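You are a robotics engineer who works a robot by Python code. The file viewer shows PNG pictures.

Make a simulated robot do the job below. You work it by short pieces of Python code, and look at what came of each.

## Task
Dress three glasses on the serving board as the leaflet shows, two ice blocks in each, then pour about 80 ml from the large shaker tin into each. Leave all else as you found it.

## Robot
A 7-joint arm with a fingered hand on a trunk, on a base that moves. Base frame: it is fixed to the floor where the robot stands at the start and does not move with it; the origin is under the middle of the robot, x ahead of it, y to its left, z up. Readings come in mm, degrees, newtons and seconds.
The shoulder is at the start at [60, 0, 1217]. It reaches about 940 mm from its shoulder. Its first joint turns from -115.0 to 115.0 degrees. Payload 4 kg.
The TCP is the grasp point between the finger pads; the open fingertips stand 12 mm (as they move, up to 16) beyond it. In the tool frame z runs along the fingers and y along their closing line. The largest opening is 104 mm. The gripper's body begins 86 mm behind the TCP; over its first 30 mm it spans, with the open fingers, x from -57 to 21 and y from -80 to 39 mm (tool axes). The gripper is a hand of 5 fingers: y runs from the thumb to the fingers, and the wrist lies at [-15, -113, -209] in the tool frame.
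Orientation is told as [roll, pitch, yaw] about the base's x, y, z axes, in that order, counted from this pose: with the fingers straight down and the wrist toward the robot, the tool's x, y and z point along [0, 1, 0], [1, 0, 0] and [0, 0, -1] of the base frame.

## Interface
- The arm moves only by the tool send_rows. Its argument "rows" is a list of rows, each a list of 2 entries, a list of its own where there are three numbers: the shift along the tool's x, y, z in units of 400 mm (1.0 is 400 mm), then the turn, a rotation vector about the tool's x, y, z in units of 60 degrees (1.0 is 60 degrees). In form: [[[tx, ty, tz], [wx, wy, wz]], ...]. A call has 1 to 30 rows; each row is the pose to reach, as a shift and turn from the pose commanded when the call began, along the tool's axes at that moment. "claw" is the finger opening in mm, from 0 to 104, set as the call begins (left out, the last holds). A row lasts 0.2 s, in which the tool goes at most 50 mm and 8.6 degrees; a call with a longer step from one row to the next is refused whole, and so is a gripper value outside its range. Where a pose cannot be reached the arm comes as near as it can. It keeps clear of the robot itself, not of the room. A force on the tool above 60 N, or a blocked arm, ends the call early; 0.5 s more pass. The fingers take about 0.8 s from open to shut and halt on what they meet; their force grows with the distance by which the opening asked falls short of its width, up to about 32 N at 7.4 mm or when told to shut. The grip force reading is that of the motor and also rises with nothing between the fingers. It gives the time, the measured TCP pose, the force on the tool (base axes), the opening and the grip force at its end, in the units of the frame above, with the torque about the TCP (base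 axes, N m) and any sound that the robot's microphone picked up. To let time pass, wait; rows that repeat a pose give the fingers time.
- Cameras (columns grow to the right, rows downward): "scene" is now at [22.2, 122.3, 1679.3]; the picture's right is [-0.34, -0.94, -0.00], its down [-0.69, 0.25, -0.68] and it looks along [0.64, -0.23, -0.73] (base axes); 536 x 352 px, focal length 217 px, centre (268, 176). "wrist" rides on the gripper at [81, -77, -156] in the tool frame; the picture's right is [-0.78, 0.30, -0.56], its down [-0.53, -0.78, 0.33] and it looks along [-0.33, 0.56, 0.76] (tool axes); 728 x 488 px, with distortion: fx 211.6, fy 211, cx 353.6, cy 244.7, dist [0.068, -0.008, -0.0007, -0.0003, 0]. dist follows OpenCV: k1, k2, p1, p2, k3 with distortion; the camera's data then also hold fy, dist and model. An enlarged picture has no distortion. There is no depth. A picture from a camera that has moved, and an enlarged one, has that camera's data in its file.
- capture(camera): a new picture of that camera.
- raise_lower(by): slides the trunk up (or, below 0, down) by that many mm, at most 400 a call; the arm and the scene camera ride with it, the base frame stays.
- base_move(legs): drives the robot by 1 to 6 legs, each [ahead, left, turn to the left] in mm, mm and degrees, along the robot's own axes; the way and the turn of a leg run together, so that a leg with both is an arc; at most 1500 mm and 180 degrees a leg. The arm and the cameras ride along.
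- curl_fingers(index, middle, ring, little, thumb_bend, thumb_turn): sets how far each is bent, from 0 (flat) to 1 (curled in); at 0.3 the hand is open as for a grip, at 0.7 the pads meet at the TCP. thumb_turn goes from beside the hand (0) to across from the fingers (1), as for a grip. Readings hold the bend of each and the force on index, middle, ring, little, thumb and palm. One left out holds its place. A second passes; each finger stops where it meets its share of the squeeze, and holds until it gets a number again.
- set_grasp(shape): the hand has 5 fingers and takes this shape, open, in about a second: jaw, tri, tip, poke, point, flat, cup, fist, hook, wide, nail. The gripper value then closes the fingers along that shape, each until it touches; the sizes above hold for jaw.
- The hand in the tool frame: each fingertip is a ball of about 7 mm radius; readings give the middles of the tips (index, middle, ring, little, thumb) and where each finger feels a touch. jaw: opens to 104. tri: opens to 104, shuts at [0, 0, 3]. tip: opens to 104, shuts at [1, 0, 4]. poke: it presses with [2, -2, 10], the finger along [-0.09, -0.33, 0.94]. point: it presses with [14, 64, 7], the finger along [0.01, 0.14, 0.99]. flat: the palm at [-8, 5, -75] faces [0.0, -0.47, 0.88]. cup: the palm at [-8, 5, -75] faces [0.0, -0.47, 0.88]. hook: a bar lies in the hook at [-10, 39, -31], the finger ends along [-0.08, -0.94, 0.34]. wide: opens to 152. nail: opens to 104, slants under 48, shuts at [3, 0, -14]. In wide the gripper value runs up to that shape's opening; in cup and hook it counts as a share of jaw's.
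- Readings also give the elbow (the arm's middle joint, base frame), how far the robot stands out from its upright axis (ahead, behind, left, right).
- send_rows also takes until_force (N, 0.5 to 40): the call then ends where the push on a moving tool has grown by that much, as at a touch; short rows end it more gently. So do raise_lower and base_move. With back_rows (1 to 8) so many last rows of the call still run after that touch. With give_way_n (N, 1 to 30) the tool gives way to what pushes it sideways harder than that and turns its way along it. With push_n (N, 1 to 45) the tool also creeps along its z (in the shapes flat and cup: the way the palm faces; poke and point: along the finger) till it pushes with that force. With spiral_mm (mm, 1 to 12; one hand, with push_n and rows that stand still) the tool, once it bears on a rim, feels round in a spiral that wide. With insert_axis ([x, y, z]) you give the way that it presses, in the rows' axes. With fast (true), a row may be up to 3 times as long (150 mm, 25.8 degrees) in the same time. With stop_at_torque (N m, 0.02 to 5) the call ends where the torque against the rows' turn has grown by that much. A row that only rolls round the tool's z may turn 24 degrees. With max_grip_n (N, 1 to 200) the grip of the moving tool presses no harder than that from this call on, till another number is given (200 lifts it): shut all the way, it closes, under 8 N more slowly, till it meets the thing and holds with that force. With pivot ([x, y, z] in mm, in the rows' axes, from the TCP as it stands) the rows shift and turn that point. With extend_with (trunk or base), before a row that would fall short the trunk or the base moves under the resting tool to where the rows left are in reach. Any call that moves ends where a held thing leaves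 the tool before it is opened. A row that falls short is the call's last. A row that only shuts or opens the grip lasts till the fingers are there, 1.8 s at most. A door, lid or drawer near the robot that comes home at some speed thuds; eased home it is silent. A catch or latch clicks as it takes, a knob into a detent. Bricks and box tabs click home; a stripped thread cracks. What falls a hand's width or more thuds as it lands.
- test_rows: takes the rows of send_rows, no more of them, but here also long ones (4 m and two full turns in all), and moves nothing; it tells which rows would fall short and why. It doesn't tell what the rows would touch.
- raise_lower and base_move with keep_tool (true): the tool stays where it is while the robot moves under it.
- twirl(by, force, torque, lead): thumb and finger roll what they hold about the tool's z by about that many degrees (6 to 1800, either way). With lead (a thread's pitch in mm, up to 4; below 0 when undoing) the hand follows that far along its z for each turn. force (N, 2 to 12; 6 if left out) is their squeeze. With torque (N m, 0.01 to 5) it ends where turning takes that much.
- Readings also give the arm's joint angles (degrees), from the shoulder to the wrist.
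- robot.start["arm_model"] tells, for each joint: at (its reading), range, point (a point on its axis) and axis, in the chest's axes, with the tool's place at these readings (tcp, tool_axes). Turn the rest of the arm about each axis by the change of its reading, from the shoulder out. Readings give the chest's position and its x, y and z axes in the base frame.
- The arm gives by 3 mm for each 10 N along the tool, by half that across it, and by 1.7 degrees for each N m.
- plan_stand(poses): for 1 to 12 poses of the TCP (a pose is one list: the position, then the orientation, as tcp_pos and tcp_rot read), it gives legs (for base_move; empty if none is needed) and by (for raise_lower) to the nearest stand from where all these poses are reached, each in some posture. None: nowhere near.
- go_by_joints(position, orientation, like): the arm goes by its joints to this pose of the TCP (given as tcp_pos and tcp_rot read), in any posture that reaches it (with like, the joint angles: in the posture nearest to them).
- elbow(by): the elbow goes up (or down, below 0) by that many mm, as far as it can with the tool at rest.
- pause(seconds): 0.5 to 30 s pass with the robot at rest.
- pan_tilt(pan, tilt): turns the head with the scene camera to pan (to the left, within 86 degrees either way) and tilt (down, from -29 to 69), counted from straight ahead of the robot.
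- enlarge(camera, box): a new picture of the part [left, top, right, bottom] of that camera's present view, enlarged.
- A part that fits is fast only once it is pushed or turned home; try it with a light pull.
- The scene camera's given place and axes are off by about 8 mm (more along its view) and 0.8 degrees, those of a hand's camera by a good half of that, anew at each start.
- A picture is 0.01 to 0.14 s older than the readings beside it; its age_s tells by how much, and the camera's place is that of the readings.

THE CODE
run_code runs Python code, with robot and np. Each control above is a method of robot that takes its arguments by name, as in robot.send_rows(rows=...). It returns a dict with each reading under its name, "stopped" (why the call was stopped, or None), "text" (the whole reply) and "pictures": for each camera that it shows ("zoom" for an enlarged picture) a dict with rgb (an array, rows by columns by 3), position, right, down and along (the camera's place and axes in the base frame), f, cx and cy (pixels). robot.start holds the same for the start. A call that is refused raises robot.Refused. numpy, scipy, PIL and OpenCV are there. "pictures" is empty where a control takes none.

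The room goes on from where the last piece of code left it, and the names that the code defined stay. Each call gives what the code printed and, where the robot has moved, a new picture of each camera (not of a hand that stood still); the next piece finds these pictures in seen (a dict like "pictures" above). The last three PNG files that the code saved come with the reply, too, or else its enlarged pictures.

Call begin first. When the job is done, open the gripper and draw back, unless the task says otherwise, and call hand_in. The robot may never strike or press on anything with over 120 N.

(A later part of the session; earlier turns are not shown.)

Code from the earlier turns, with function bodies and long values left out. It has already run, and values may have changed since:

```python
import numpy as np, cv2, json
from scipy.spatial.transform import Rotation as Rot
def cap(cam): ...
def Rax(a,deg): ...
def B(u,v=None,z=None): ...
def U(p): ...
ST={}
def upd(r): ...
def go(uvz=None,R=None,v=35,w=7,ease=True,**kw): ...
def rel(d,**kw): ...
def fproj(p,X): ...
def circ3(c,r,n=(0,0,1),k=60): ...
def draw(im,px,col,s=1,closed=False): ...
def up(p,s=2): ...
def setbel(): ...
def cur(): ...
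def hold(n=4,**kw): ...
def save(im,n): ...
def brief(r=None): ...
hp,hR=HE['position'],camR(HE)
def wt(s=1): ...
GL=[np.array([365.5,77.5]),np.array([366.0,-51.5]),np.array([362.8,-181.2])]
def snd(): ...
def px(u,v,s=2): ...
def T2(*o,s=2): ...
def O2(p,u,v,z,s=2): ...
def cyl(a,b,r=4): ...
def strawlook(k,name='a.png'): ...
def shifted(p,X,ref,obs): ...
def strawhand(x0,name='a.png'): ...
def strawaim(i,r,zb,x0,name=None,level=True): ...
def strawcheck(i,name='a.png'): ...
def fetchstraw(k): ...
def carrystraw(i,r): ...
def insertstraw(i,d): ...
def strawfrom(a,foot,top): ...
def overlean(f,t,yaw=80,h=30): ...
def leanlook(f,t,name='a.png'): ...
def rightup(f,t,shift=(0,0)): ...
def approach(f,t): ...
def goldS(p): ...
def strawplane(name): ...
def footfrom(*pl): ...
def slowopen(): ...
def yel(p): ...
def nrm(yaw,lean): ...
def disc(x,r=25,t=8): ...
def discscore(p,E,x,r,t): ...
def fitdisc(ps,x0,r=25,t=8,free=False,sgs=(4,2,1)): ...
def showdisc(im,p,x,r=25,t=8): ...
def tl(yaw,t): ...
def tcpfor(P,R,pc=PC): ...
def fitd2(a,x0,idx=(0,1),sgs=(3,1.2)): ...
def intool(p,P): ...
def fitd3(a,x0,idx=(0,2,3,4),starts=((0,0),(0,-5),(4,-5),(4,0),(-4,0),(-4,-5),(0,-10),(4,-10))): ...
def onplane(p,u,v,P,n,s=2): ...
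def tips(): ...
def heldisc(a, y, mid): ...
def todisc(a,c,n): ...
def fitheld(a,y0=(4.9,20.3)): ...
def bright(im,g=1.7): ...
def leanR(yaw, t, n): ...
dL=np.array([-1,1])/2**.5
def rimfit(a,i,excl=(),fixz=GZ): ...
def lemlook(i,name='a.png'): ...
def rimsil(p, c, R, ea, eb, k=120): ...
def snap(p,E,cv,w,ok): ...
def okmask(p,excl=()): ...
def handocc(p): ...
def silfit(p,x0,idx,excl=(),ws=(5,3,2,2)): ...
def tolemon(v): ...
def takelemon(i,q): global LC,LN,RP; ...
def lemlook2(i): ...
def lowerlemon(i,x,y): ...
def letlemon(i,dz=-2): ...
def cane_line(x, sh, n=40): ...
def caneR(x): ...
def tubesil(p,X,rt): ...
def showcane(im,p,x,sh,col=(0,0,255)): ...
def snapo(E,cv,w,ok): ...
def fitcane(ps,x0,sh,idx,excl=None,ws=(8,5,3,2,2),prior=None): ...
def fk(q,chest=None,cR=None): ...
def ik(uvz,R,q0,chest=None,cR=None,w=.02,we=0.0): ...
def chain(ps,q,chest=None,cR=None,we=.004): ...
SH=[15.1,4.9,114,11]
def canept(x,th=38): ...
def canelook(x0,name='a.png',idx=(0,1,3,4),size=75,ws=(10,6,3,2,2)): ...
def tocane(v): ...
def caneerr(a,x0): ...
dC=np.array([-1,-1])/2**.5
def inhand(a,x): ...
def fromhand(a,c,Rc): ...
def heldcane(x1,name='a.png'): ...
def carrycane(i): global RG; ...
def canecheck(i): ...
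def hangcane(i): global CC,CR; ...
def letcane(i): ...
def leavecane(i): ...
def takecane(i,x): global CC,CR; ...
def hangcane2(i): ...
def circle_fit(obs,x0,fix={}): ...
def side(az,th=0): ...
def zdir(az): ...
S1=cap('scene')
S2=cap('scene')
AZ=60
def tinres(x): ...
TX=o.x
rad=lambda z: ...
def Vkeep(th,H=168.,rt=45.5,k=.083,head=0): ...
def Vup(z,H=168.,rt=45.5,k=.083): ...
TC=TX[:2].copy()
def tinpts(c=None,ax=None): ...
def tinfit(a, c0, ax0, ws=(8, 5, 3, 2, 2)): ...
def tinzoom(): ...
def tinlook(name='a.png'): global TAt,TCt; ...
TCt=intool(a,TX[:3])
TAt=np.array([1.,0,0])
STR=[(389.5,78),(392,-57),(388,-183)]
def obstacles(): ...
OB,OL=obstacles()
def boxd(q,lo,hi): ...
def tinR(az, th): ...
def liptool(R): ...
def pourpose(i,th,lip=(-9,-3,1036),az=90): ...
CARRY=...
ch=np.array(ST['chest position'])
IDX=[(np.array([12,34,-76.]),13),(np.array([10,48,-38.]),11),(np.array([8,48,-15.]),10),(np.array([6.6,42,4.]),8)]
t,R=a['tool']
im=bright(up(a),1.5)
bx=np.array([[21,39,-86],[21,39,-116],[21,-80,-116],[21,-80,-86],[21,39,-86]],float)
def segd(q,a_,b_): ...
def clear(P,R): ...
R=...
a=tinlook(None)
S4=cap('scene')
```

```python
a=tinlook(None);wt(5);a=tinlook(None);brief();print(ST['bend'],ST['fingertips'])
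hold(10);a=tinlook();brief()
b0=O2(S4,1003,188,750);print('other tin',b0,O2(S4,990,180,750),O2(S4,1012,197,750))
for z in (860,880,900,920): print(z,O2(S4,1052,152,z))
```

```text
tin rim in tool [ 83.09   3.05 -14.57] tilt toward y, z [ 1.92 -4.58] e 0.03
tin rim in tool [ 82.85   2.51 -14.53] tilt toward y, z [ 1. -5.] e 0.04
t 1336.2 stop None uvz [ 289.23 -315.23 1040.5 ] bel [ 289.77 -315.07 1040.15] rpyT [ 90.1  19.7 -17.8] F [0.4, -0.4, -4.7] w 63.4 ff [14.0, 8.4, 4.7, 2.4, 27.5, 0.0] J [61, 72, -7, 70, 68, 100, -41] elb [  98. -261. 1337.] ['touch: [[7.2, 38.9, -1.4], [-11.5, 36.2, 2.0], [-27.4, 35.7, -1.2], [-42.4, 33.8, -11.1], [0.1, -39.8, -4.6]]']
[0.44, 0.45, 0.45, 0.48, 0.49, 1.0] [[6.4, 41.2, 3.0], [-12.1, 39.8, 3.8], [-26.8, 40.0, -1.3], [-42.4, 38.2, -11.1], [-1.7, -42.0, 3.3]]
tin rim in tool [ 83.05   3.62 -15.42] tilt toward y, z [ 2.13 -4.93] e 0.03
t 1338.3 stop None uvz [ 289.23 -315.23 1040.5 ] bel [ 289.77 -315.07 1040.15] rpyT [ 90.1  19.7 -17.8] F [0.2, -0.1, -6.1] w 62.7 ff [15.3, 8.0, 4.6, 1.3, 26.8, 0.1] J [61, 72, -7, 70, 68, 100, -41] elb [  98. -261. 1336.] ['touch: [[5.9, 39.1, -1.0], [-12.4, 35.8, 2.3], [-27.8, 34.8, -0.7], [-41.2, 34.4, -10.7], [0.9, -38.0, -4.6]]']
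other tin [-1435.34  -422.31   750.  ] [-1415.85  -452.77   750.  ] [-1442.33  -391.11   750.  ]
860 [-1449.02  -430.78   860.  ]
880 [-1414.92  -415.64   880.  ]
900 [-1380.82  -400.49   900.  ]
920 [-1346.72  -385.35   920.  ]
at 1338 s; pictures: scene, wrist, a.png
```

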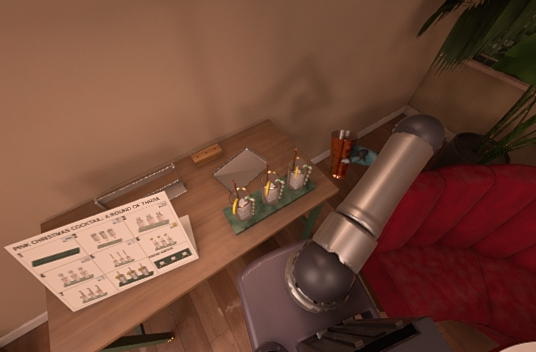

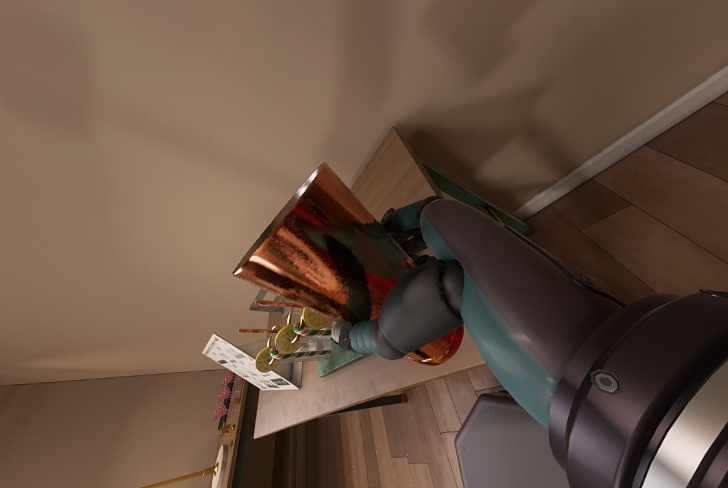

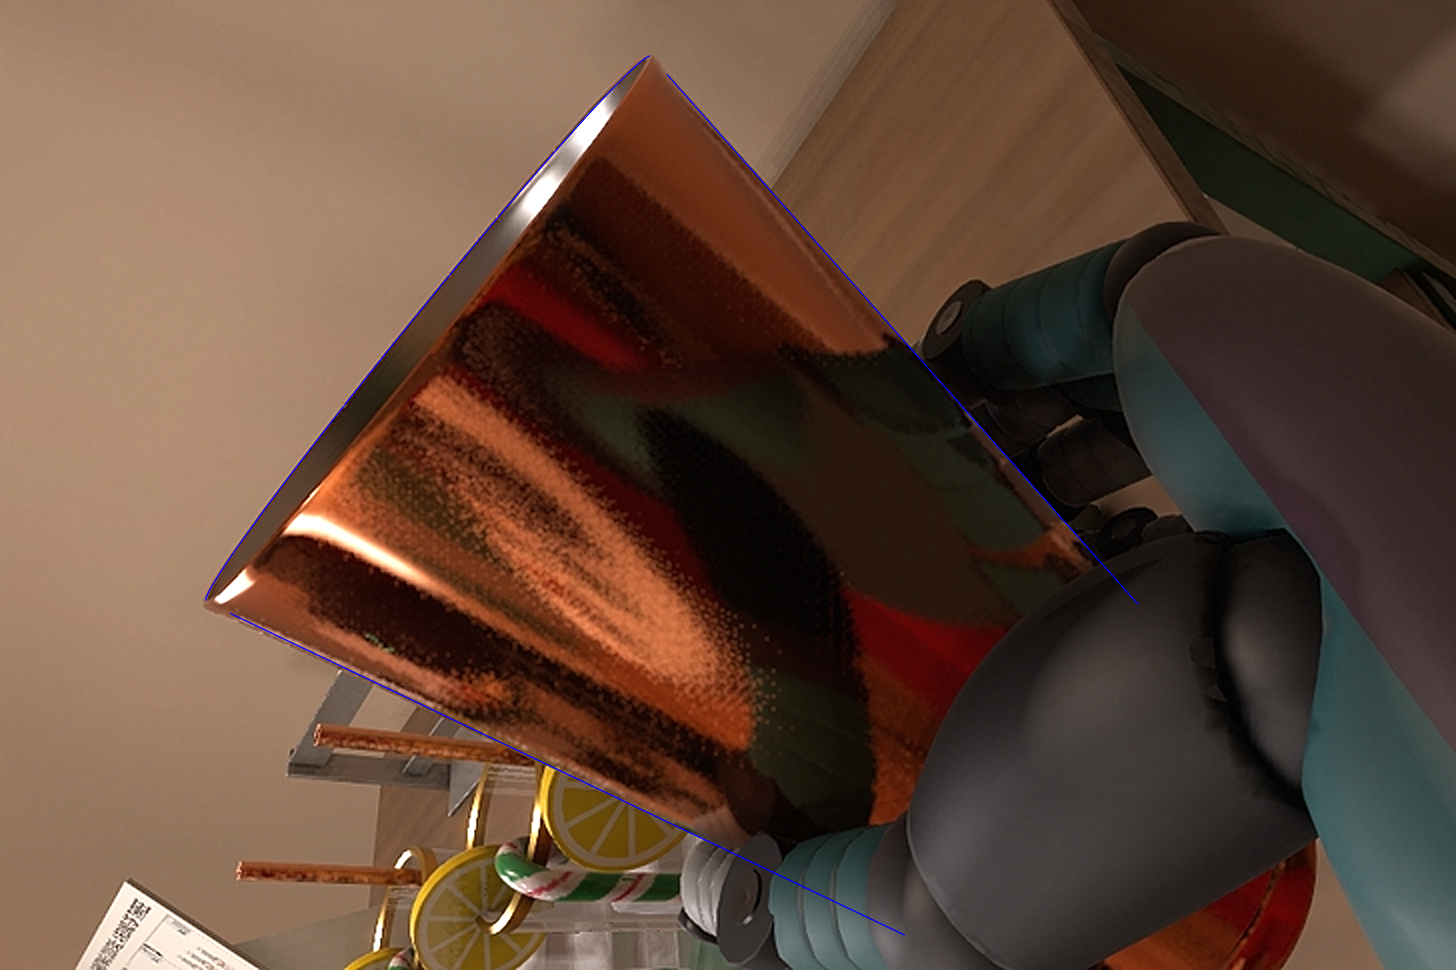

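```python
for P,R in (([400,-320,1030],side(66,10)),([500,-320,1010],side(62,5)),([551,-251,950],side(60,0))): go(P,R,v=15,w=2)
brief()
def series(n,dt=1.0,use='hold'):
    global TCt,TAt
    out=[]
    for k in range(n):
        hold(int(dt*5)) if use=='hold' else wt(dt)
        a=tinzoom();TCt,TAt,e,cs=tinfit(a,TCt,TAt);out.append([ST['t'],*TCt,*np.degrees(TAt[1:]),ST['gripper_width'],*ST['finger forces'][:5]])
    print(np.array(out));return a
np.set_printoptions(linewidth=170)
series(6)
hold(5,max_grip_n=200);a=series(8);brief()
```

```text
t 1347.9 stop None uvz [ 551.08 -248.81  950.9 ] bel [ 551.02 -250.51  950.2 ] rpyT [ 90.2   0.1 -30. ] F [1.0, -0.3, -5.0] w 61.9 ff [14.3, 8.0, 5.5, 1.9, 28.9, 0.1] J [44, 90, 10, 56, 92, 76, -56] elb [ 195. -234. 1221.] ['touch: [[6.2, 39.1, -1.9], [-12.1, 35.8, 2.1], [-27.0, 35.3, -0.8], [-42.2, 33.8, -11.1], [0.2, -38.2, -5.0]]']
[[1349.     82.37    2.72  -18.18    1.53   -6.22   61.9    14.3     7.9     5.5     1.9    28.9 ]
 [1350.1    82.15    2.7   -19.41    1.65   -7.18   61.8    15.3     7.6     5.      1.9    29.1 ]
 [1351.2    82.28    2.73  -18.9     1.6    -6.88   61.8    14.2     8.3     5.2     1.4    28.1 ]
 [1352.3    82.27    2.72  -18.91    1.6    -6.87   61.8    14.1     8.3     5.1     1.3    28.1 ]
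 [1353.4    82.28    2.74  -18.92    1.63   -6.87   61.8    14.1     8.2     5.2     1.2    28.1 ]
 [1354.5    82.75    3.73  -18.76    2.33   -6.68   62.1    14.5     7.9     4.8     1.2    27.6 ]]
[[1356.7    82.59    3.33  -18.75    1.96   -6.64   62.1    15.6     8.8     5.9     1.6    31.1 ]
 [1358.     82.44    2.82  -18.58    1.59   -6.57   62.1    15.3     9.2     6.      1.7    31.5 ]
 [1359.1    82.22    2.75  -19.22    1.55   -6.99   62.1    15.4     9.1     6.      1.8    31.5 ]
 [1360.2    82.34    3.03  -19.18    1.67   -7.     62.1    15.7     9.      5.8     1.1    31.  ]
 [1361.3    82.34    3.02  -19.2     1.67   -7.01   62.1    15.7     9.1     5.8     1.3    30.8 ]
 [1362.4    82.32    3.02  -19.21    1.67   -7.07   62.1    15.8     9.1     5.7     1.3    30.9 ]
 [1363.5    82.35    3.03  -19.18    1.68   -6.99   62.1    15.7     9.      5.7     1.2    30.9 ]
 [1364.7    82.38    3.12  -19.17    1.74   -6.97   62.1    16.      8.9     5.6     1.     30.6 ]]
t 1364.7 stop None uvz [ 551.08 -248.81  950.9 ] bel [ 551.02 -250.51  950.2 ] rpyT [ 90.    0.1 -30. ] F [0.2, -0.7, -5.1] w 62.1 ff [16.0, 8.9, 5.6, 1.0, 30.6, 0.0] J [44, 90, 10, 56, 92, 76, -56] elb [ 195. -234. 1221.] ['touch: [[5.2, 39.0, -1.3], [-11.0, 35.9, 2.4], [-27.4, 34.6, -0.9], [-40.2, 34.0, -11.8], [0.1, -38.5, -4.0]]']
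at 1365 s; pictures: scene, wrist, 1259_zoom.png, 1261_zoom.png, 1263_zoom.png
```

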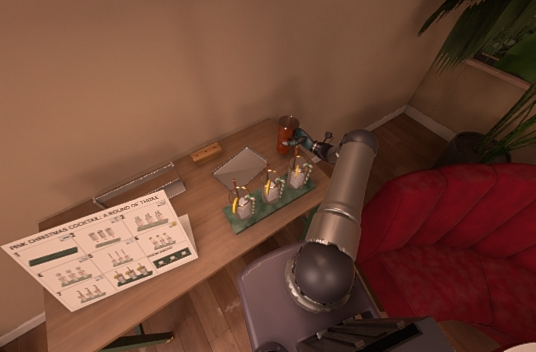

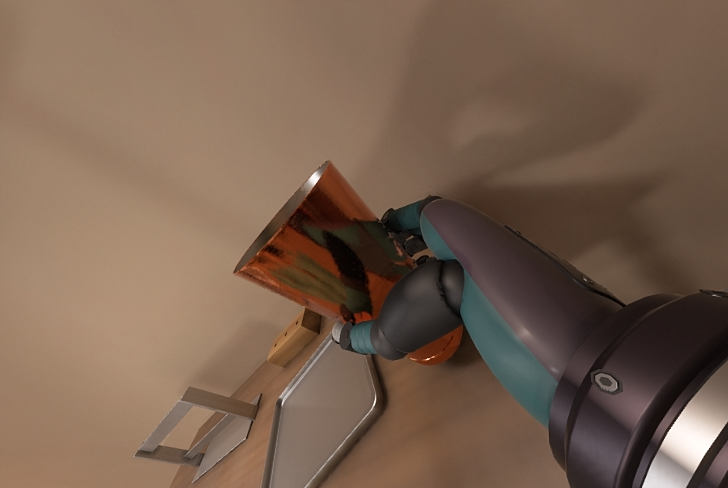

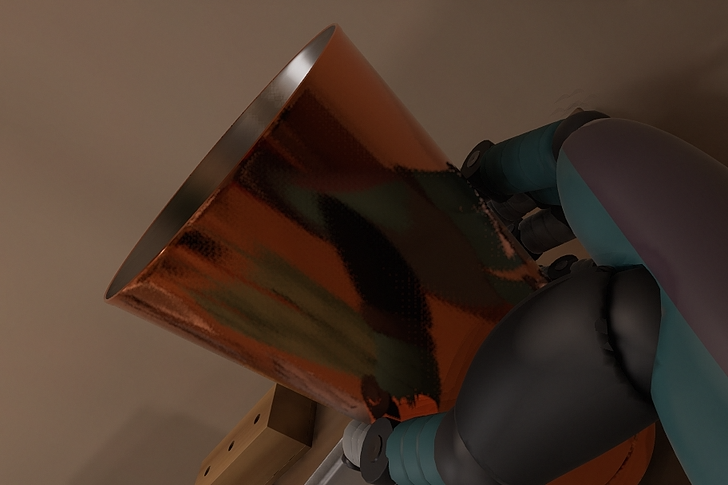

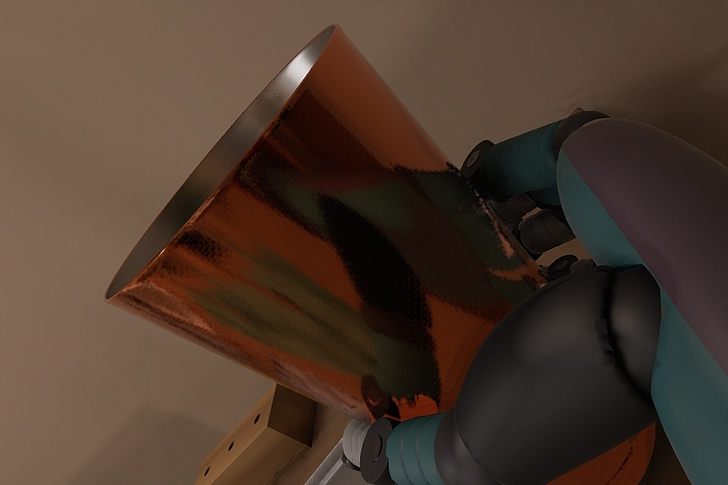

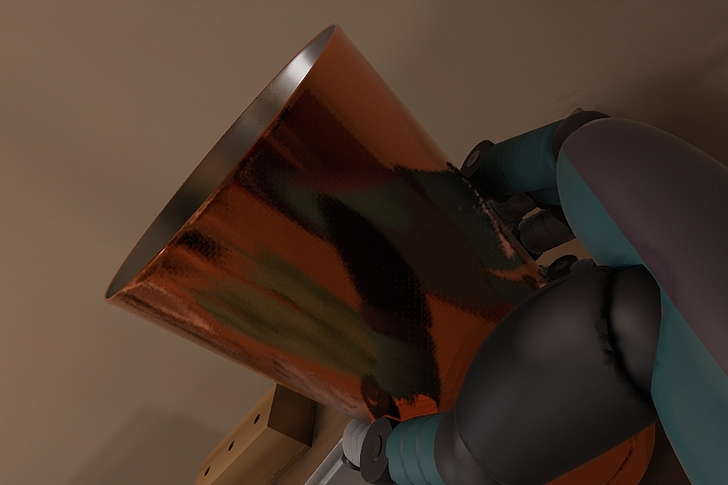

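```python
def tinworld():
    t,R=cur();return U(t+R@TCt),U(R@TAt)
def puttin(az):
    tinlook(None);R=tinR(az,0);go(tcpfor([*TC,TX[2]+14],R,TCt),R,v=6,w=1);tinlook(None)
    R=tinR(az,0);go(tcpfor([*TC,TX[2]+5],R,TCt),R,v=3,w=1);print(tinworld(),wt(1))
    r=rel([0,0,-10],v=1,ease=False,until_force=3.5);brief();print(tinworld(),wt(1))
puttin(60);a=tinlook()
```

```text
tin rim in tool [ 82.4    3.14 -19.13] tilt toward y, z [ 1.73 -6.94] e 0.03
tin rim in tool [ 82.31   3.4  -19.61] tilt toward y, z [ 1.93 -7.25] e 0.04
(array([ 548.65, -255.5 , 1017.  ]), array([-0., -0.,  1.])) [-0.23  0.04 -5.16]
STOPPED stopped in row 8: the force on the tool changed by as much as was asked; the commanded pos
t 1371.7 stop stopped in row 8: the force on the tool changed by as much as was asked; the commanded pose now lies on the row's line, as far along as the tool got uvz [ 552.17 -248.98  928.  ] bel [ 552.17 -248.98  928.  ] rpyT [ 82.7  -1.9 -30. ] F [-0.2, -0.9, -3.7] w 61.7 ff [16.3, 9.0, 5.4, 0.9, 31.2, 0.0] J [43, 90, 9, 56, 91, 73, -62] elb [ 200. -230. 1220.] ['touch: [[6.0, 39.7, -1.5], [-11.2, 36.4, 1.7], [-26.2, 34.9, -0.1], [-41.5, 34.4, -10.7], [0.9, -38.2, -4.9]]']
(array([ 548.2 , -257.06, 1012.2 ]), array([0., 0., 1.])) [-0.1  -0.05 -4.05]
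tin rim in tool [ 82.29   3.03 -19.96] tilt toward y, z [ 1.62 -7.38] e 0.04
at 1373 s; pictures: scene, wrist, a.png
```

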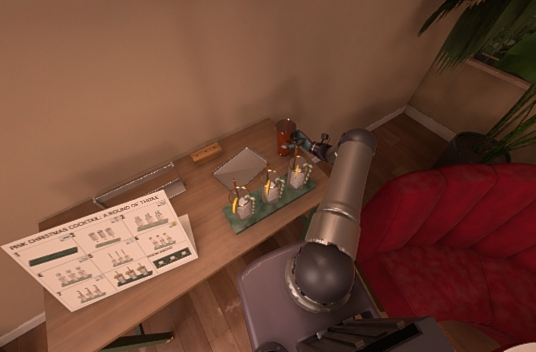

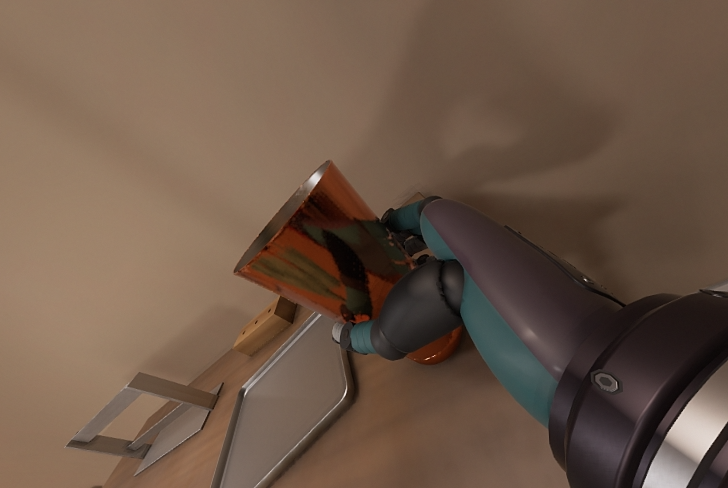

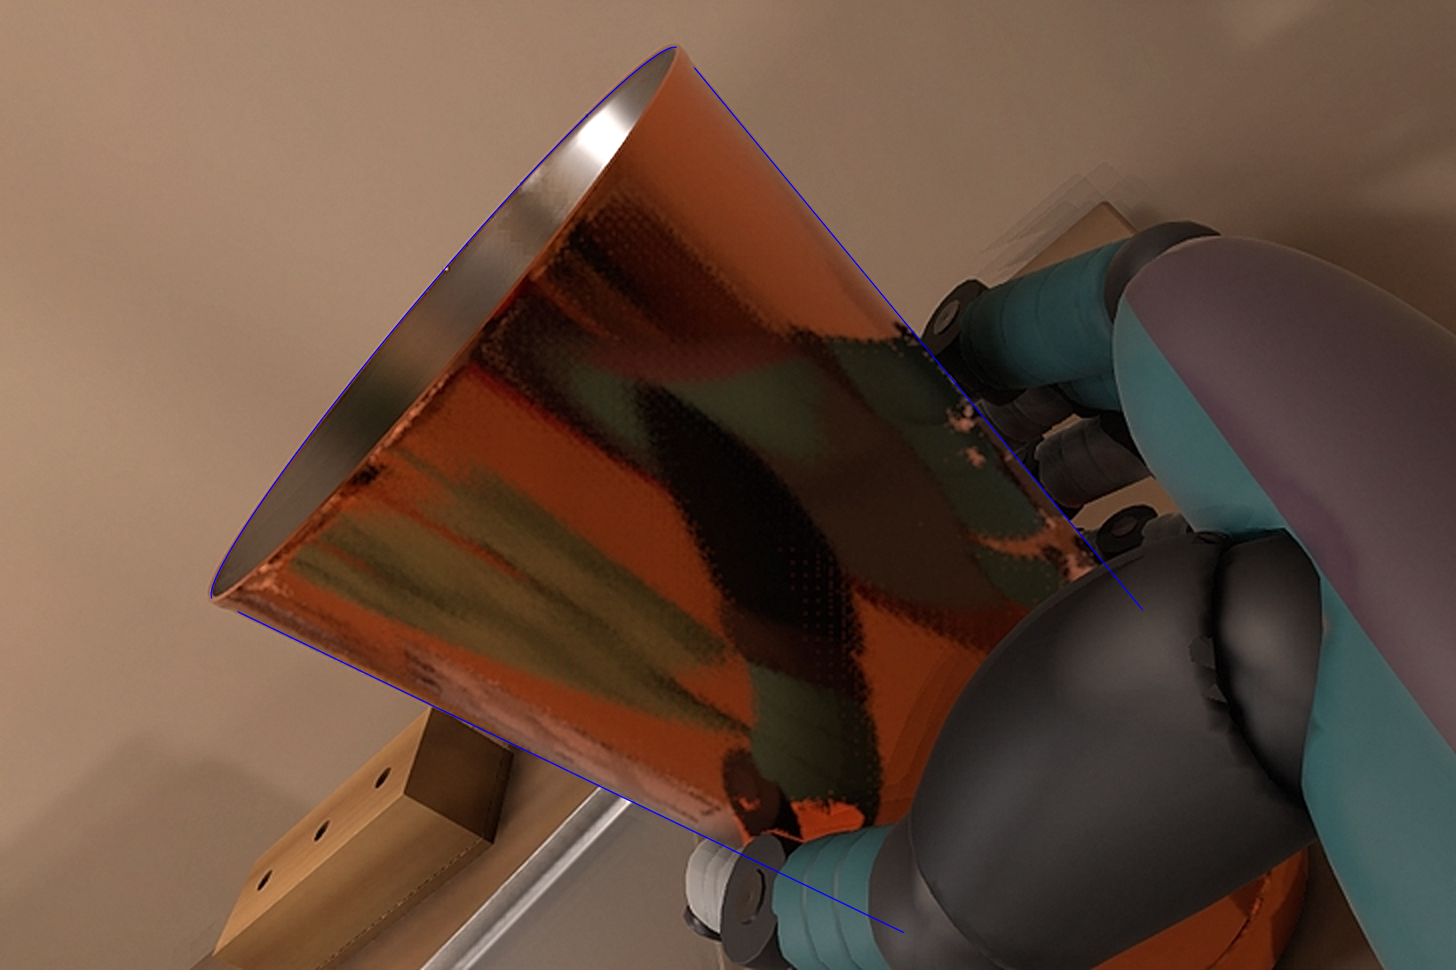

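```python
def lettin():
    for k in range(4):
        f=wt(.6)[2]
        if f>-1: break
        rel([0,0,-.7],v=1)
    print('Fz',f);hold(5,max_grip_n=12);hold(5,max_grip_n=4);print(ST['finger forces'],wt(.5));hold(6,claw=84);hold(5,claw=104);brief();tinlook(None);print(tinworld())
lettin()
c,ax=tinworld();TC2=c[:2].copy()
GH=932;RS2=side(60)@Rax([0,1,0],5);print(U(RS2[:,2]))
go(tcpfor([*TC2,GH],RS2,np.array([0,.3,-1.])),RS2,v=2,w=1,until_force=3);brief()
t,R=cur();TCt=R.T@(B([*TC2,TX[2]])-t);TAt=R.T@np.array([0,0,1.]);tinlook(None);print('centre at x=0',TCt-TAt*TCt[0]/TAt[0])
hold(5,claw=88);hold(12,claw=0,max_grip_n=5);tinlook(None)
hold(6,max_grip_n=14);hold(6,max_grip_n=200);brief();a=tinlook();print('centre at x=0',TCt-TAt*TCt[0]/TAt[0],ST['fingertips'])
```

```text
Fz -1.33
[2.0, 1.8, 1.3, 0.0, 4.1, 0.1] [ 1.24 -0.29 -0.1 ]
t 1383.7 stop None uvz [ 553.55 -249.22  927.6 ] bel [ 553.02 -248.06  926.9 ] rpyT [ 82.7  -2.1 -29.9] F [0.5, -0.5, -0.3] w 102.2 ff [0.1, 0.0, 0.1, 0.0, 0.0, 0.0] J [43, 90, 9, 56, 91, 73, -62] elb [ 198. -229. 1219.] []
tin rim in tool [ 82.13   2.69 -19.46] tilt toward y, z [ 1.81 -7.56] e 0.1
(array([ 548.23, -255.68, 1010.87]), array([-0.01, -0.  ,  1.  ]))
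[0.5  0.86 0.09]
t 1387.7 stop None uvz [ 546.74 -252.98  932.8 ] bel [ 548.09 -254.3   932.24] rpyT [ 94.6  -0.1 -30. ] F [-0.1, -0.5, 0.7] w 102.2 ff [0.0, 0.0, 0.0, 0.0, 0.0, 0.0] J [44, 96, 12, 49, 91, 79, -54] elb [ 189. -233. 1181.] []
tin rim in tool [80.14  2.35  5.28] tilt toward y, z [0.23 4.53] e 0.02
centre at x=0 [ 0.    2.03 -1.08]
tin rim in tool [80.05  0.78  6.51] tilt toward y, z [0.41 4.78] e 0.03
t 1395.3 stop None uvz [ 546.71 -253.08  932.6 ] bel [ 548.09 -254.3   932.24] rpyT [ 94.8  -0.2 -30.1] F [-0.4, 0.3, 0.5] w 65.4 ff [16.5, 9.3, 4.3, 2.0, 31.7, 0.1] J [44, 96, 12, 49, 91, 79, -54] elb [ 193. -231. 1182.] ['touch: [[5.7, 40.0, 3.8], [-11.1, 39.3, 4.4], [-26.8, 37.6, 0.2], [-42.9, 34.7, -11.3], [1.2, -37.7, 2.8]]']
tin rim in tool [80.58  2.28  5.96] tilt toward y, z [0.92 4.4 ] e 0.02
centre at x=0 [ 0.    0.98 -0.25] [[5.0, 43.8, 3.4], [-11.2, 43.5, 3.9], [-26.3, 42.7, -0.8], [-42.9, 38.9, -12.5], [1.1, -42.6, 2.9]]
at 1395 s; pictures: scene, wrist, a.png
```

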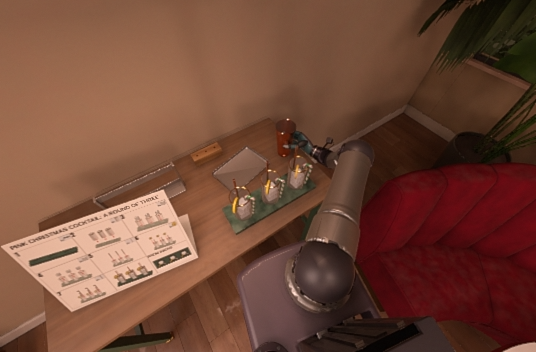

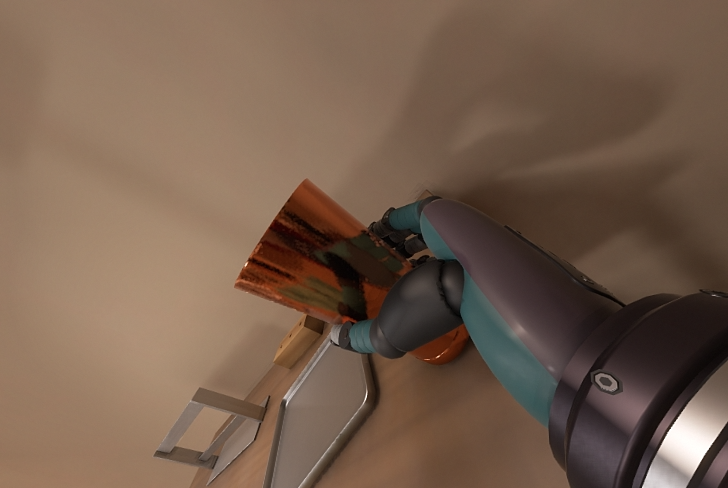

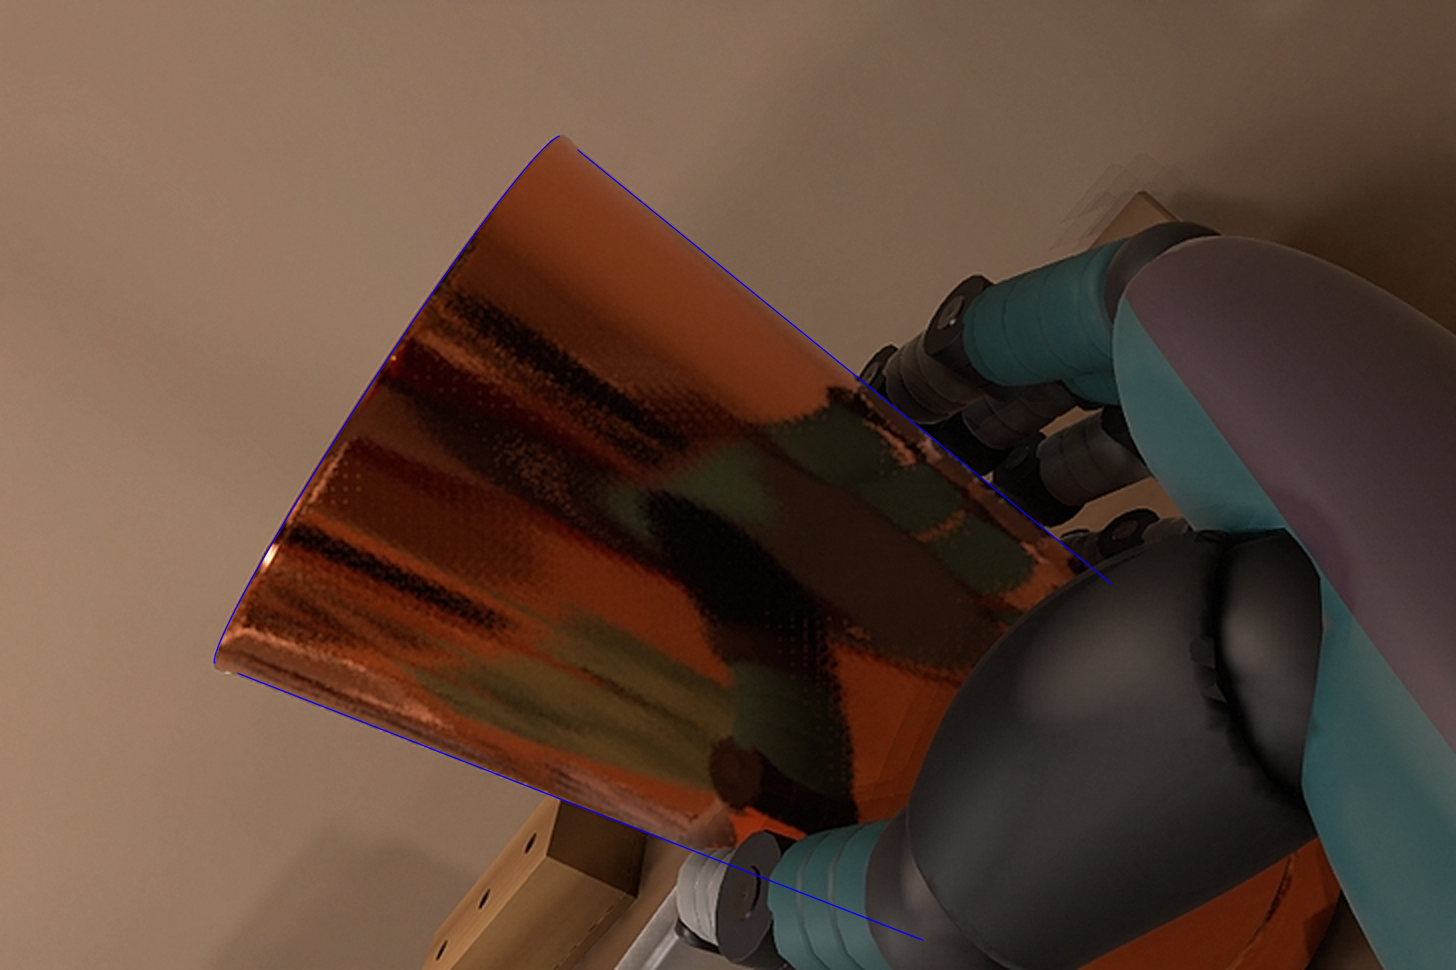

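```python
def tl1(tag=''):
    global TCt,TAt
    a=tinzoom();TCt,TAt,e,cs=tinfit(a,TCt,TAt);print(tag,ST['t'],TCt,np.degrees(TAt[1:]),'c0',(TCt-TAt*TCt[0]/TAt[0])[1:],ST['gripper_width'],ST['finger forces'][:5]);return a
rel([0,0,12],v=3);tl1('lift')
go([548,-254,955],side(60,5),v=5,w=1.5);tl1()
for k in range(2):
    go([500,-285,960],side(63,15),v=12,w=1.5);tl1('out')
    go([548,-254,960],side(60,45),v=12,w=1.5);tl1('tilt')
    for j in range(3): hold(5);tl1('  hold')
    go([548,-254,955],side(60,5),v=12,w=1.5);tl1('back')
a=tinlook()
```

```text
lift 1396.9 [80.07  2.49  5.37] [1.09 4.14] c0 [ 0.97 -0.43] 65.4 [16.5, 9.4, 4.7, 1.4, 31.5]
 1398.7 [79.69  1.69  5.15] [0.6 4.1] c0 [ 0.86 -0.57] 65.0 [16.3, 9.7, 4.9, 1.4, 31.4]
out 1401.9 [79.65  1.95  4.52] [0.53 3.63] c0 [ 1.21 -0.54] 63.8 [17.5, 10.6, 4.9, 0.1, 31.2]
tilt 1409.3 [80.37  2.84  3.94] [1.09 3.16] c0 [ 1.3 -0.5] 63.2 [18.6, 10.3, 4.1, 1.0, 30.4]
  hold 1410.4 [80.41  2.86  4.11] [1.09 3.24] c0 [ 1.32 -0.44] 63.2 [18.7, 10.3, 4.2, 0.9, 30.4]
  hold 1411.5 [80.32  1.67  3.97] [0.29 3.17] c0 [ 1.26 -0.48] 63.5 [18.6, 9.3, 5.0, 1.4, 30.6]
  hold 1412.6 [80.5   1.44  3.79] [0.11 2.98] c0 [ 1.29 -0.41] 63.5 [18.6, 9.4, 5.1, 1.3, 30.6]
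back 1421.4 [80.    2.32  3.72] [0.98 3.01] c0 [ 0.96 -0.48] 62.3 [16.8, 9.2, 4.1, 1.1, 30.5]
out 1424.5 [79.68  1.88  2.55] [0.64 2.25] c0 [ 0.98 -0.57] 62.3 [16.5, 9.5, 4.6, 2.1, 30.7]
tilt 1431.8 [80.44  1.83  2.43] [0.56 2.02] c0 [ 1.04 -0.41] 61.8 [18.0, 9.6, 4.1, 1.9, 29.5]
  hold 1432.9 [80.49  1.84  2.41] [0.59 2.02] c0 [ 1.01 -0.43] 61.8 [18.0, 9.5, 4.2, 1.8, 29.6]
  hold 1434.0 [80.49  1.82  2.42] [0.59 2.02] c0 [ 1.   -0.43] 61.8 [18.0, 9.5, 4.1, 1.8, 29.7]
  hold 1435.2 [80.48  1.86  2.45] [0.61 2.05] c0 [ 1.01 -0.43] 61.8 [18.1, 9.5, 4.0, 1.6, 29.4]
back 1443.7 [80.02  1.96  2.76] [1.05 2.36] c0 [ 0.5  -0.54] 63.5 [17.5, 9.2, 3.8, 1.0, 30.6]
tin rim in tool [80.01  1.96  2.74] tilt toward y, z [1.04 2.33] e 0.03
at 1444 s; pictures: scene, wrist, a.png
```

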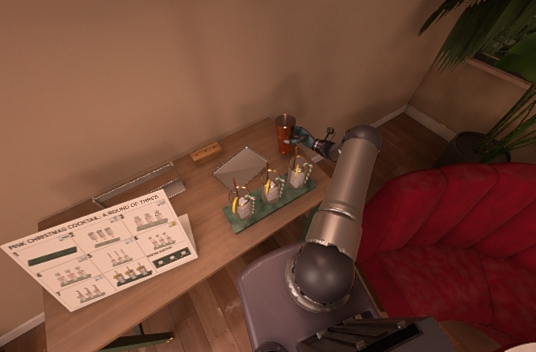

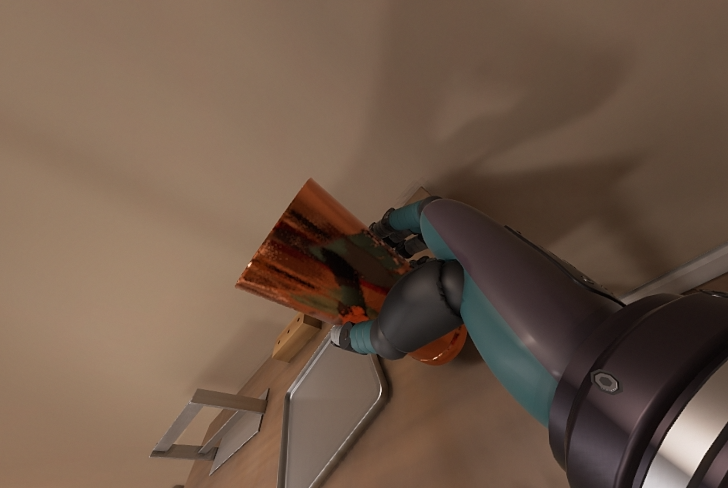

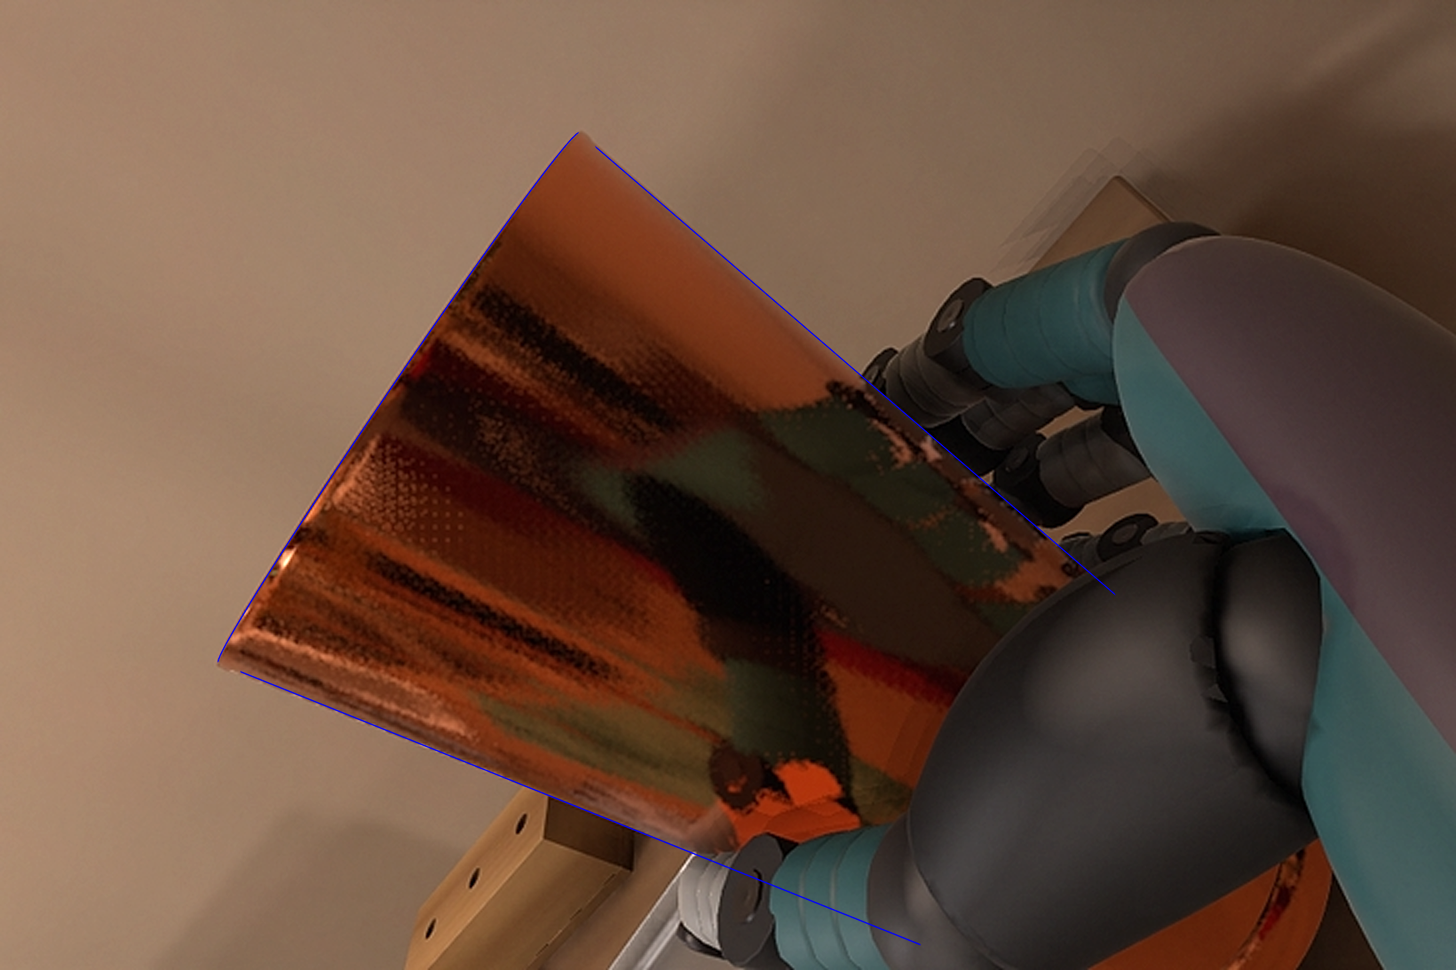

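```python
R=tinR(60,0);go(tcpfor([*TC,TX[2]+4],R,TCt),R,v=4,w=1);print(tinworld(),wt(1),ST['bend'])
for j in range(8): hold(5);tl1('A')
r=upd(robot.curl_fingers(little=0.3));print(ST['shape'],ST['bend']);brief()
for j in range(12): hold(5);tl1('B')
a=tinlook();print(wt(1))
```

```text
(array([ 548.95, -255.63, 1016.22]), array([ 0., -0.,  1.])) [ 0.09 -0.11 -4.88] [0.42, 0.43, 0.44, 0.48, 0.5, 0.99]
A 1448.2 [80.44  1.83  3.26] [0.95 2.53] c0 [ 0.5 -0.3] 63.6 [17.3, 9.0, 3.9, 1.1, 30.8]
A 1449.3 [80.41  1.86  3.31] [1.   2.61] c0 [ 0.46 -0.36] 63.6 [17.3, 8.9, 3.9, 1.1, 30.8]
A 1450.4 [80.4   1.85  3.31] [1.   2.65] c0 [ 0.45 -0.41] 63.6 [17.3, 8.9, 3.9, 1.1, 30.9]
A 1451.5 [80.4   1.84  3.31] [0.98 2.62] c0 [ 0.47 -0.37] 63.6 [17.3, 9.0, 4.1, 0.8, 30.8]
A 1452.6 [80.13  1.64  2.93] [0.93 2.55] c0 [ 0.34 -0.63] 63.6 [17.0, 8.9, 4.0, 1.5, 31.2]
A 1453.7 [80.18  1.65  3.17] [0.88 2.58] c0 [ 0.42 -0.45] 63.6 [16.9, 8.9, 4.2, 1.5, 31.2]
A 1454.8 [80.18  1.65  3.18] [0.89 2.6 ] c0 [ 0.41 -0.46] 63.6 [17.1, 8.8, 4.1, 1.5, 31.1]
A 1455.9 [80.16  1.67  3.22] [0.9  2.64] c0 [ 0.41 -0.47] 63.6 [17.0, 8.9, 4.1, 1.5, 31.1]
fingers [0.42, 0.43, 0.44, 0.3, 0.5, 0.99]
t 1456.8 stop None uvz [ 549.65 -255.77  936.8 ] bel [ 548.7  -254.9   936.14] rpyT [ 92.3  -0.8 -30. ] F [-0.3, -0.7, -4.9] w 71.8 ff [17.2, 9.6, 4.5, 0.0, 30.9, 0.0] J [44, 95, 11, 49, 92, 78, -55] elb [ 197. -233. 1192.] ['touch: [[4.6, 40.6, 4.9], [-10.6, 37.2, 3.8], [-27.3, 37.0, -0.1], -, [0.4, -38.6, 2.9]]']
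B 1457.9 [79.64  1.8   3.47] [0.94 2.88] c0 [ 0.49 -0.54] 71.8 [17.2, 9.5, 4.5, 0.1, 30.9]
B 1459.0 [79.66  1.77  3.44] [0.89 2.81] c0 [ 0.53 -0.48] 71.8 [17.2, 9.6, 4.5, 0.0, 30.9]
B 1460.1 [79.66  1.77  3.45] [0.88 2.8 ] c0 [ 0.54 -0.45] 71.8 [17.2, 9.5, 4.5, 0.0, 30.9]
B 1461.2 [79.65  1.78  3.46] [0.89 2.82] c0 [ 0.54 -0.46] 71.8 [17.0, 9.6, 4.5, 0.0, 30.9]
B 1462.3 [79.65  1.76  3.43] [0.89 2.81] c0 [ 0.52 -0.47] 71.8 [17.2, 9.6, 4.5, 0.0, 30.8]
B 1463.4 [79.66  1.77  3.44] [0.89 2.79] c0 [ 0.53 -0.45] 71.8 [17.2, 9.6, 4.5, 0.1, 31.0]
B 1464.5 [79.65  1.76  3.45] [0.89 2.82] c0 [ 0.53 -0.48] 71.8 [17.0, 9.5, 4.5, 0.0, 30.8]
B 1465.6 [79.65  1.77  3.42] [0.89 2.82] c0 [ 0.53 -0.5 ] 71.8 [17.1, 9.7, 4.5, 0.0, 31.0]
B 1466.7 [79.66  1.77  3.45] [0.89 2.79] c0 [ 0.54 -0.43] 71.8 [17.1, 9.7, 4.5, 0.0, 30.9]
B 1467.8 [79.67  1.76  3.43] [0.88 2.79] c0 [ 0.54 -0.45] 71.8 [17.2, 9.5, 4.5, 0.0, 31.0]
B 1468.9 [79.66  1.77  3.44] [0.9  2.79] c0 [ 0.52 -0.45] 71.8 [17.1, 9.6, 4.5, 0.0, 30.9]
B 1470.0 [79.65  1.77  3.44] [0.9  2.81] c0 [ 0.51 -0.47] 71.8 [17.2, 9.7, 4.4, 0.0, 30.8]
tin rim in tool [79.66  1.78  3.46] tilt toward y, z [0.89 2.8 ] e 0.02
[-0.24 -0.11 -5.3 ]
at 1471 s; pictures: scene, wrist, a.png
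```

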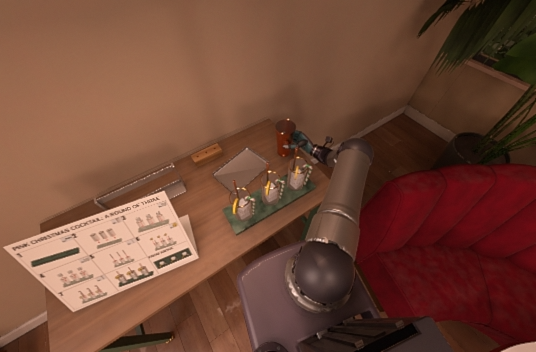

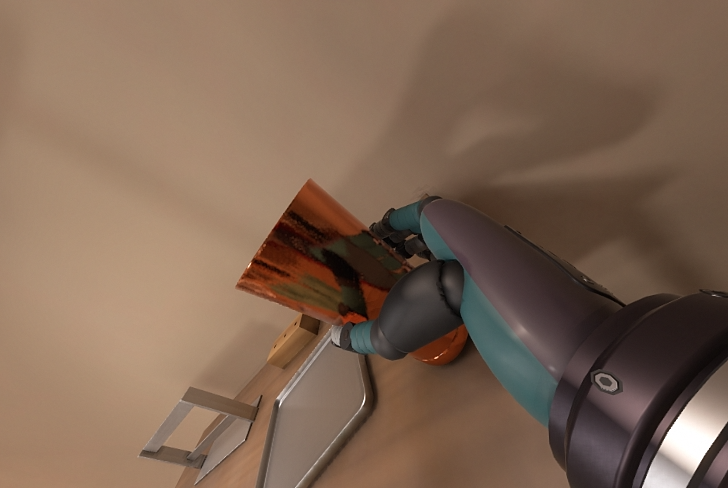

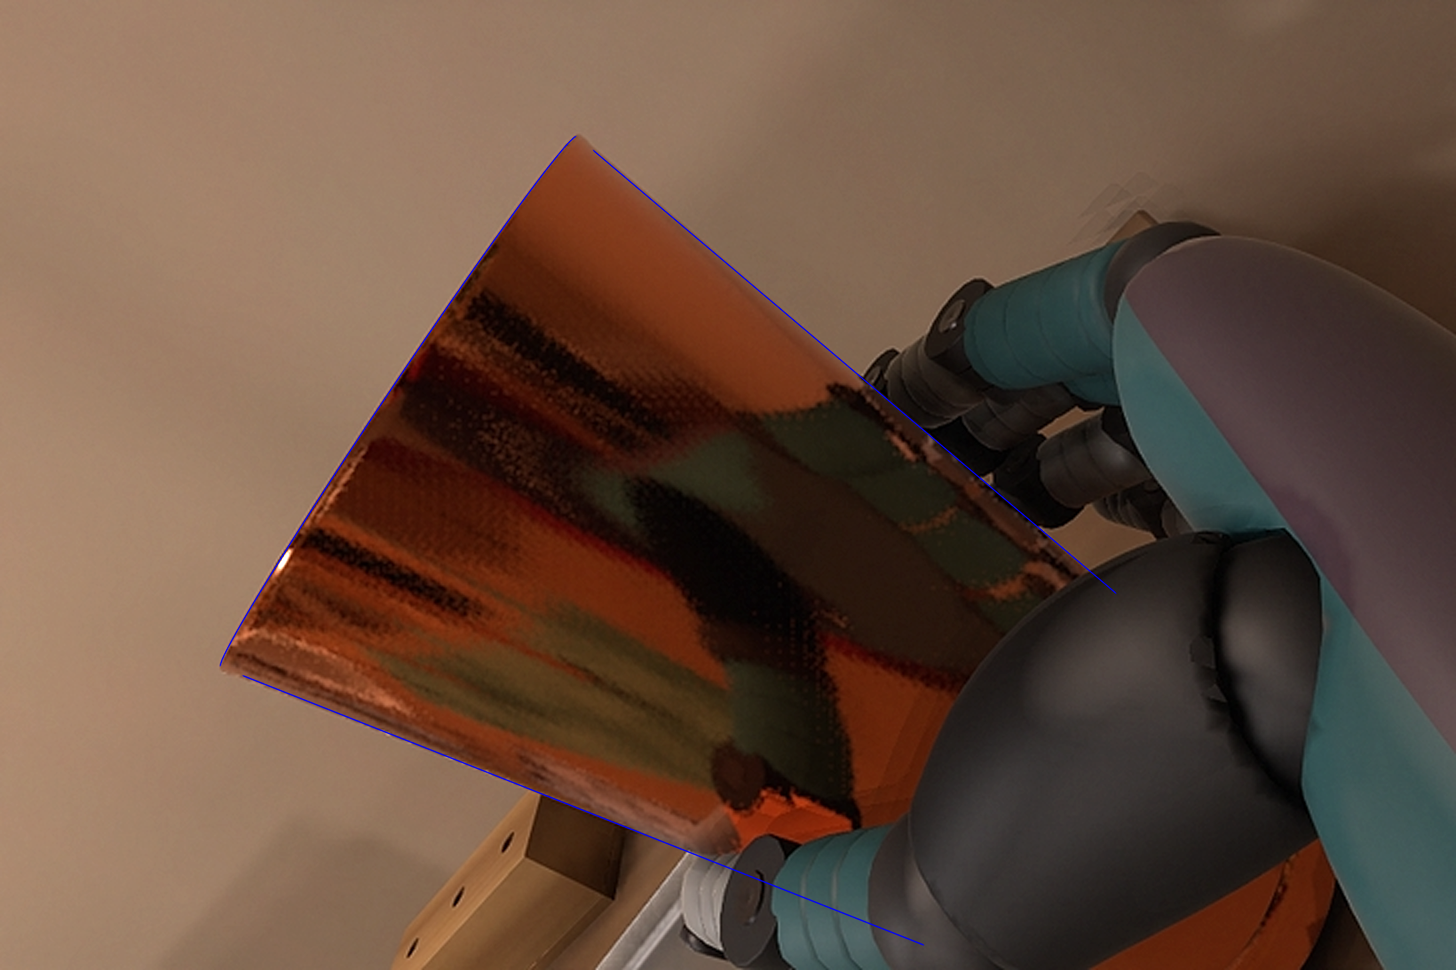

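```python
go([548,-254,955],side(60,5),v=5,w=1.5);tl1()
for k in range(2):
    go([500,-285,960],side(63,15),v=12,w=1.5);tl1('out')
    go([548,-254,960],side(60,50),v=12,w=1.5);tl1('tilt')
    for j in range(5): hold(5);tl1('  hold')
    go([548,-254,955],side(60,10),v=12,w=1.5);tl1('back')
a=tinlook();brief()
```

```text
1472.8 [79.65  1.7   3.17] [0.83 2.63] c0 [ 0.55 -0.5 ] 71.8 [17.2, 9.7, 4.6, 0.0, 30.8]
out 1476.0 [79.6   1.71  3.18] [0.73 2.61] c0 [ 0.69 -0.45] 71.8 [17.4, 9.9, 4.8, 0.0, 30.5]
tilt 1484.7 [79.56  1.49  3.3 ] [0.57 2.75] c0 [ 0.7  -0.52] 71.8 [17.8, 10.6, 5.0, 0.0, 29.5]
  hold 1485.7 [79.55  1.49  3.31] [0.56 2.76] c0 [ 0.71 -0.52] 71.8 [17.7, 10.7, 5.1, 0.0, 29.5]
  hold 1486.8 [79.57  1.45  3.26] [0.54 2.73] c0 [ 0.7  -0.54] 71.8 [17.7, 10.7, 5.0, 0.0, 29.5]
  hold 1487.9 [79.6  1.5  3.3] [0.52 2.68] c0 [ 0.78 -0.43] 71.8 [17.7, 10.8, 4.9, 0.0, 29.4]
  hold 1489.0 [79.61  1.49  3.27] [0.51 2.66] c0 [ 0.78 -0.44] 71.8 [17.7, 10.7, 5.0, 0.1, 29.6]
  hold 1490.1 [79.62  1.46  3.25] [0.51 2.66] c0 [ 0.75 -0.46] 71.8 [17.7, 10.6, 5.0, 0.0, 29.4]
back 1498.9 [79.46  1.44  2.97] [0.59 2.51] c0 [ 0.63 -0.51] 71.8 [17.0, 10.1, 4.6, 0.0, 30.5]
out 1501.3 [79.47  1.55  2.85] [0.55 2.33] c0 [ 0.78 -0.39] 71.8 [17.1, 10.2, 4.5, 0.0, 30.3]
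tilt 1509.7 [79.52  1.46  2.91] [0.5  2.44] c0 [ 0.77 -0.47] 71.8 [17.7, 10.7, 5.0, 0.1, 29.4]
  hold 1510.8 [79.55  1.43  2.91] [0.47 2.41] c0 [ 0.78 -0.44] 71.8 [17.7, 10.7, 5.1, 0.0, 29.4]
  hold 1511.9 [79.53  1.47  2.93] [0.51 2.43] c0 [ 0.76 -0.45] 71.8 [17.7, 10.7, 5.1, 0.0, 29.6]
  hold 1513.0 [79.5   1.46  2.93] [0.55 2.49] c0 [ 0.7  -0.53] 71.8 [17.7, 10.7, 5.0, 0.0, 29.4]
  hold 1514.1 [79.53  1.44  2.9 ] [0.51 2.45] c0 [ 0.73 -0.5 ] 71.8 [17.7, 10.7, 5.0, 0.0, 29.5]
  hold 1515.2 [79.55  1.42  2.88] [0.48 2.43] c0 [ 0.76 -0.5 ] 71.8 [17.7, 10.7, 5.0, 0.0, 29.4]
back 1524.1 [79.41  1.49  2.63] [0.61 2.22] c0 [ 0.64 -0.45] 71.8 [17.0, 10.1, 4.3, 0.1, 30.4]
tin rim in tool [79.46  1.45  2.57] tilt toward y, z [0.57 2.11] e 0.02
t 1524.1 stop None uvz [ 548.61 -253.35  954.6 ] bel [ 548.11 -253.88  954.93] rpyT [ 89.9   9.9 -29.9] F [0.3, -0.1, -5.7] w 71.8 ff [17.0, 10.1, 4.3, 0.1, 30.4, 0.1] J [43, 87, 8, 58, 90, 73, -48] elb [ 197. -231. 1244.] ['touch: [[5.6, 40.5, 3.7], [-10.8, 38.3, 4.8], [-27.1, 36.5, 0.3], -, [-1.4, -38.5, 3.1]]']
at 1524 s; pictures: scene, wrist, a.png
```

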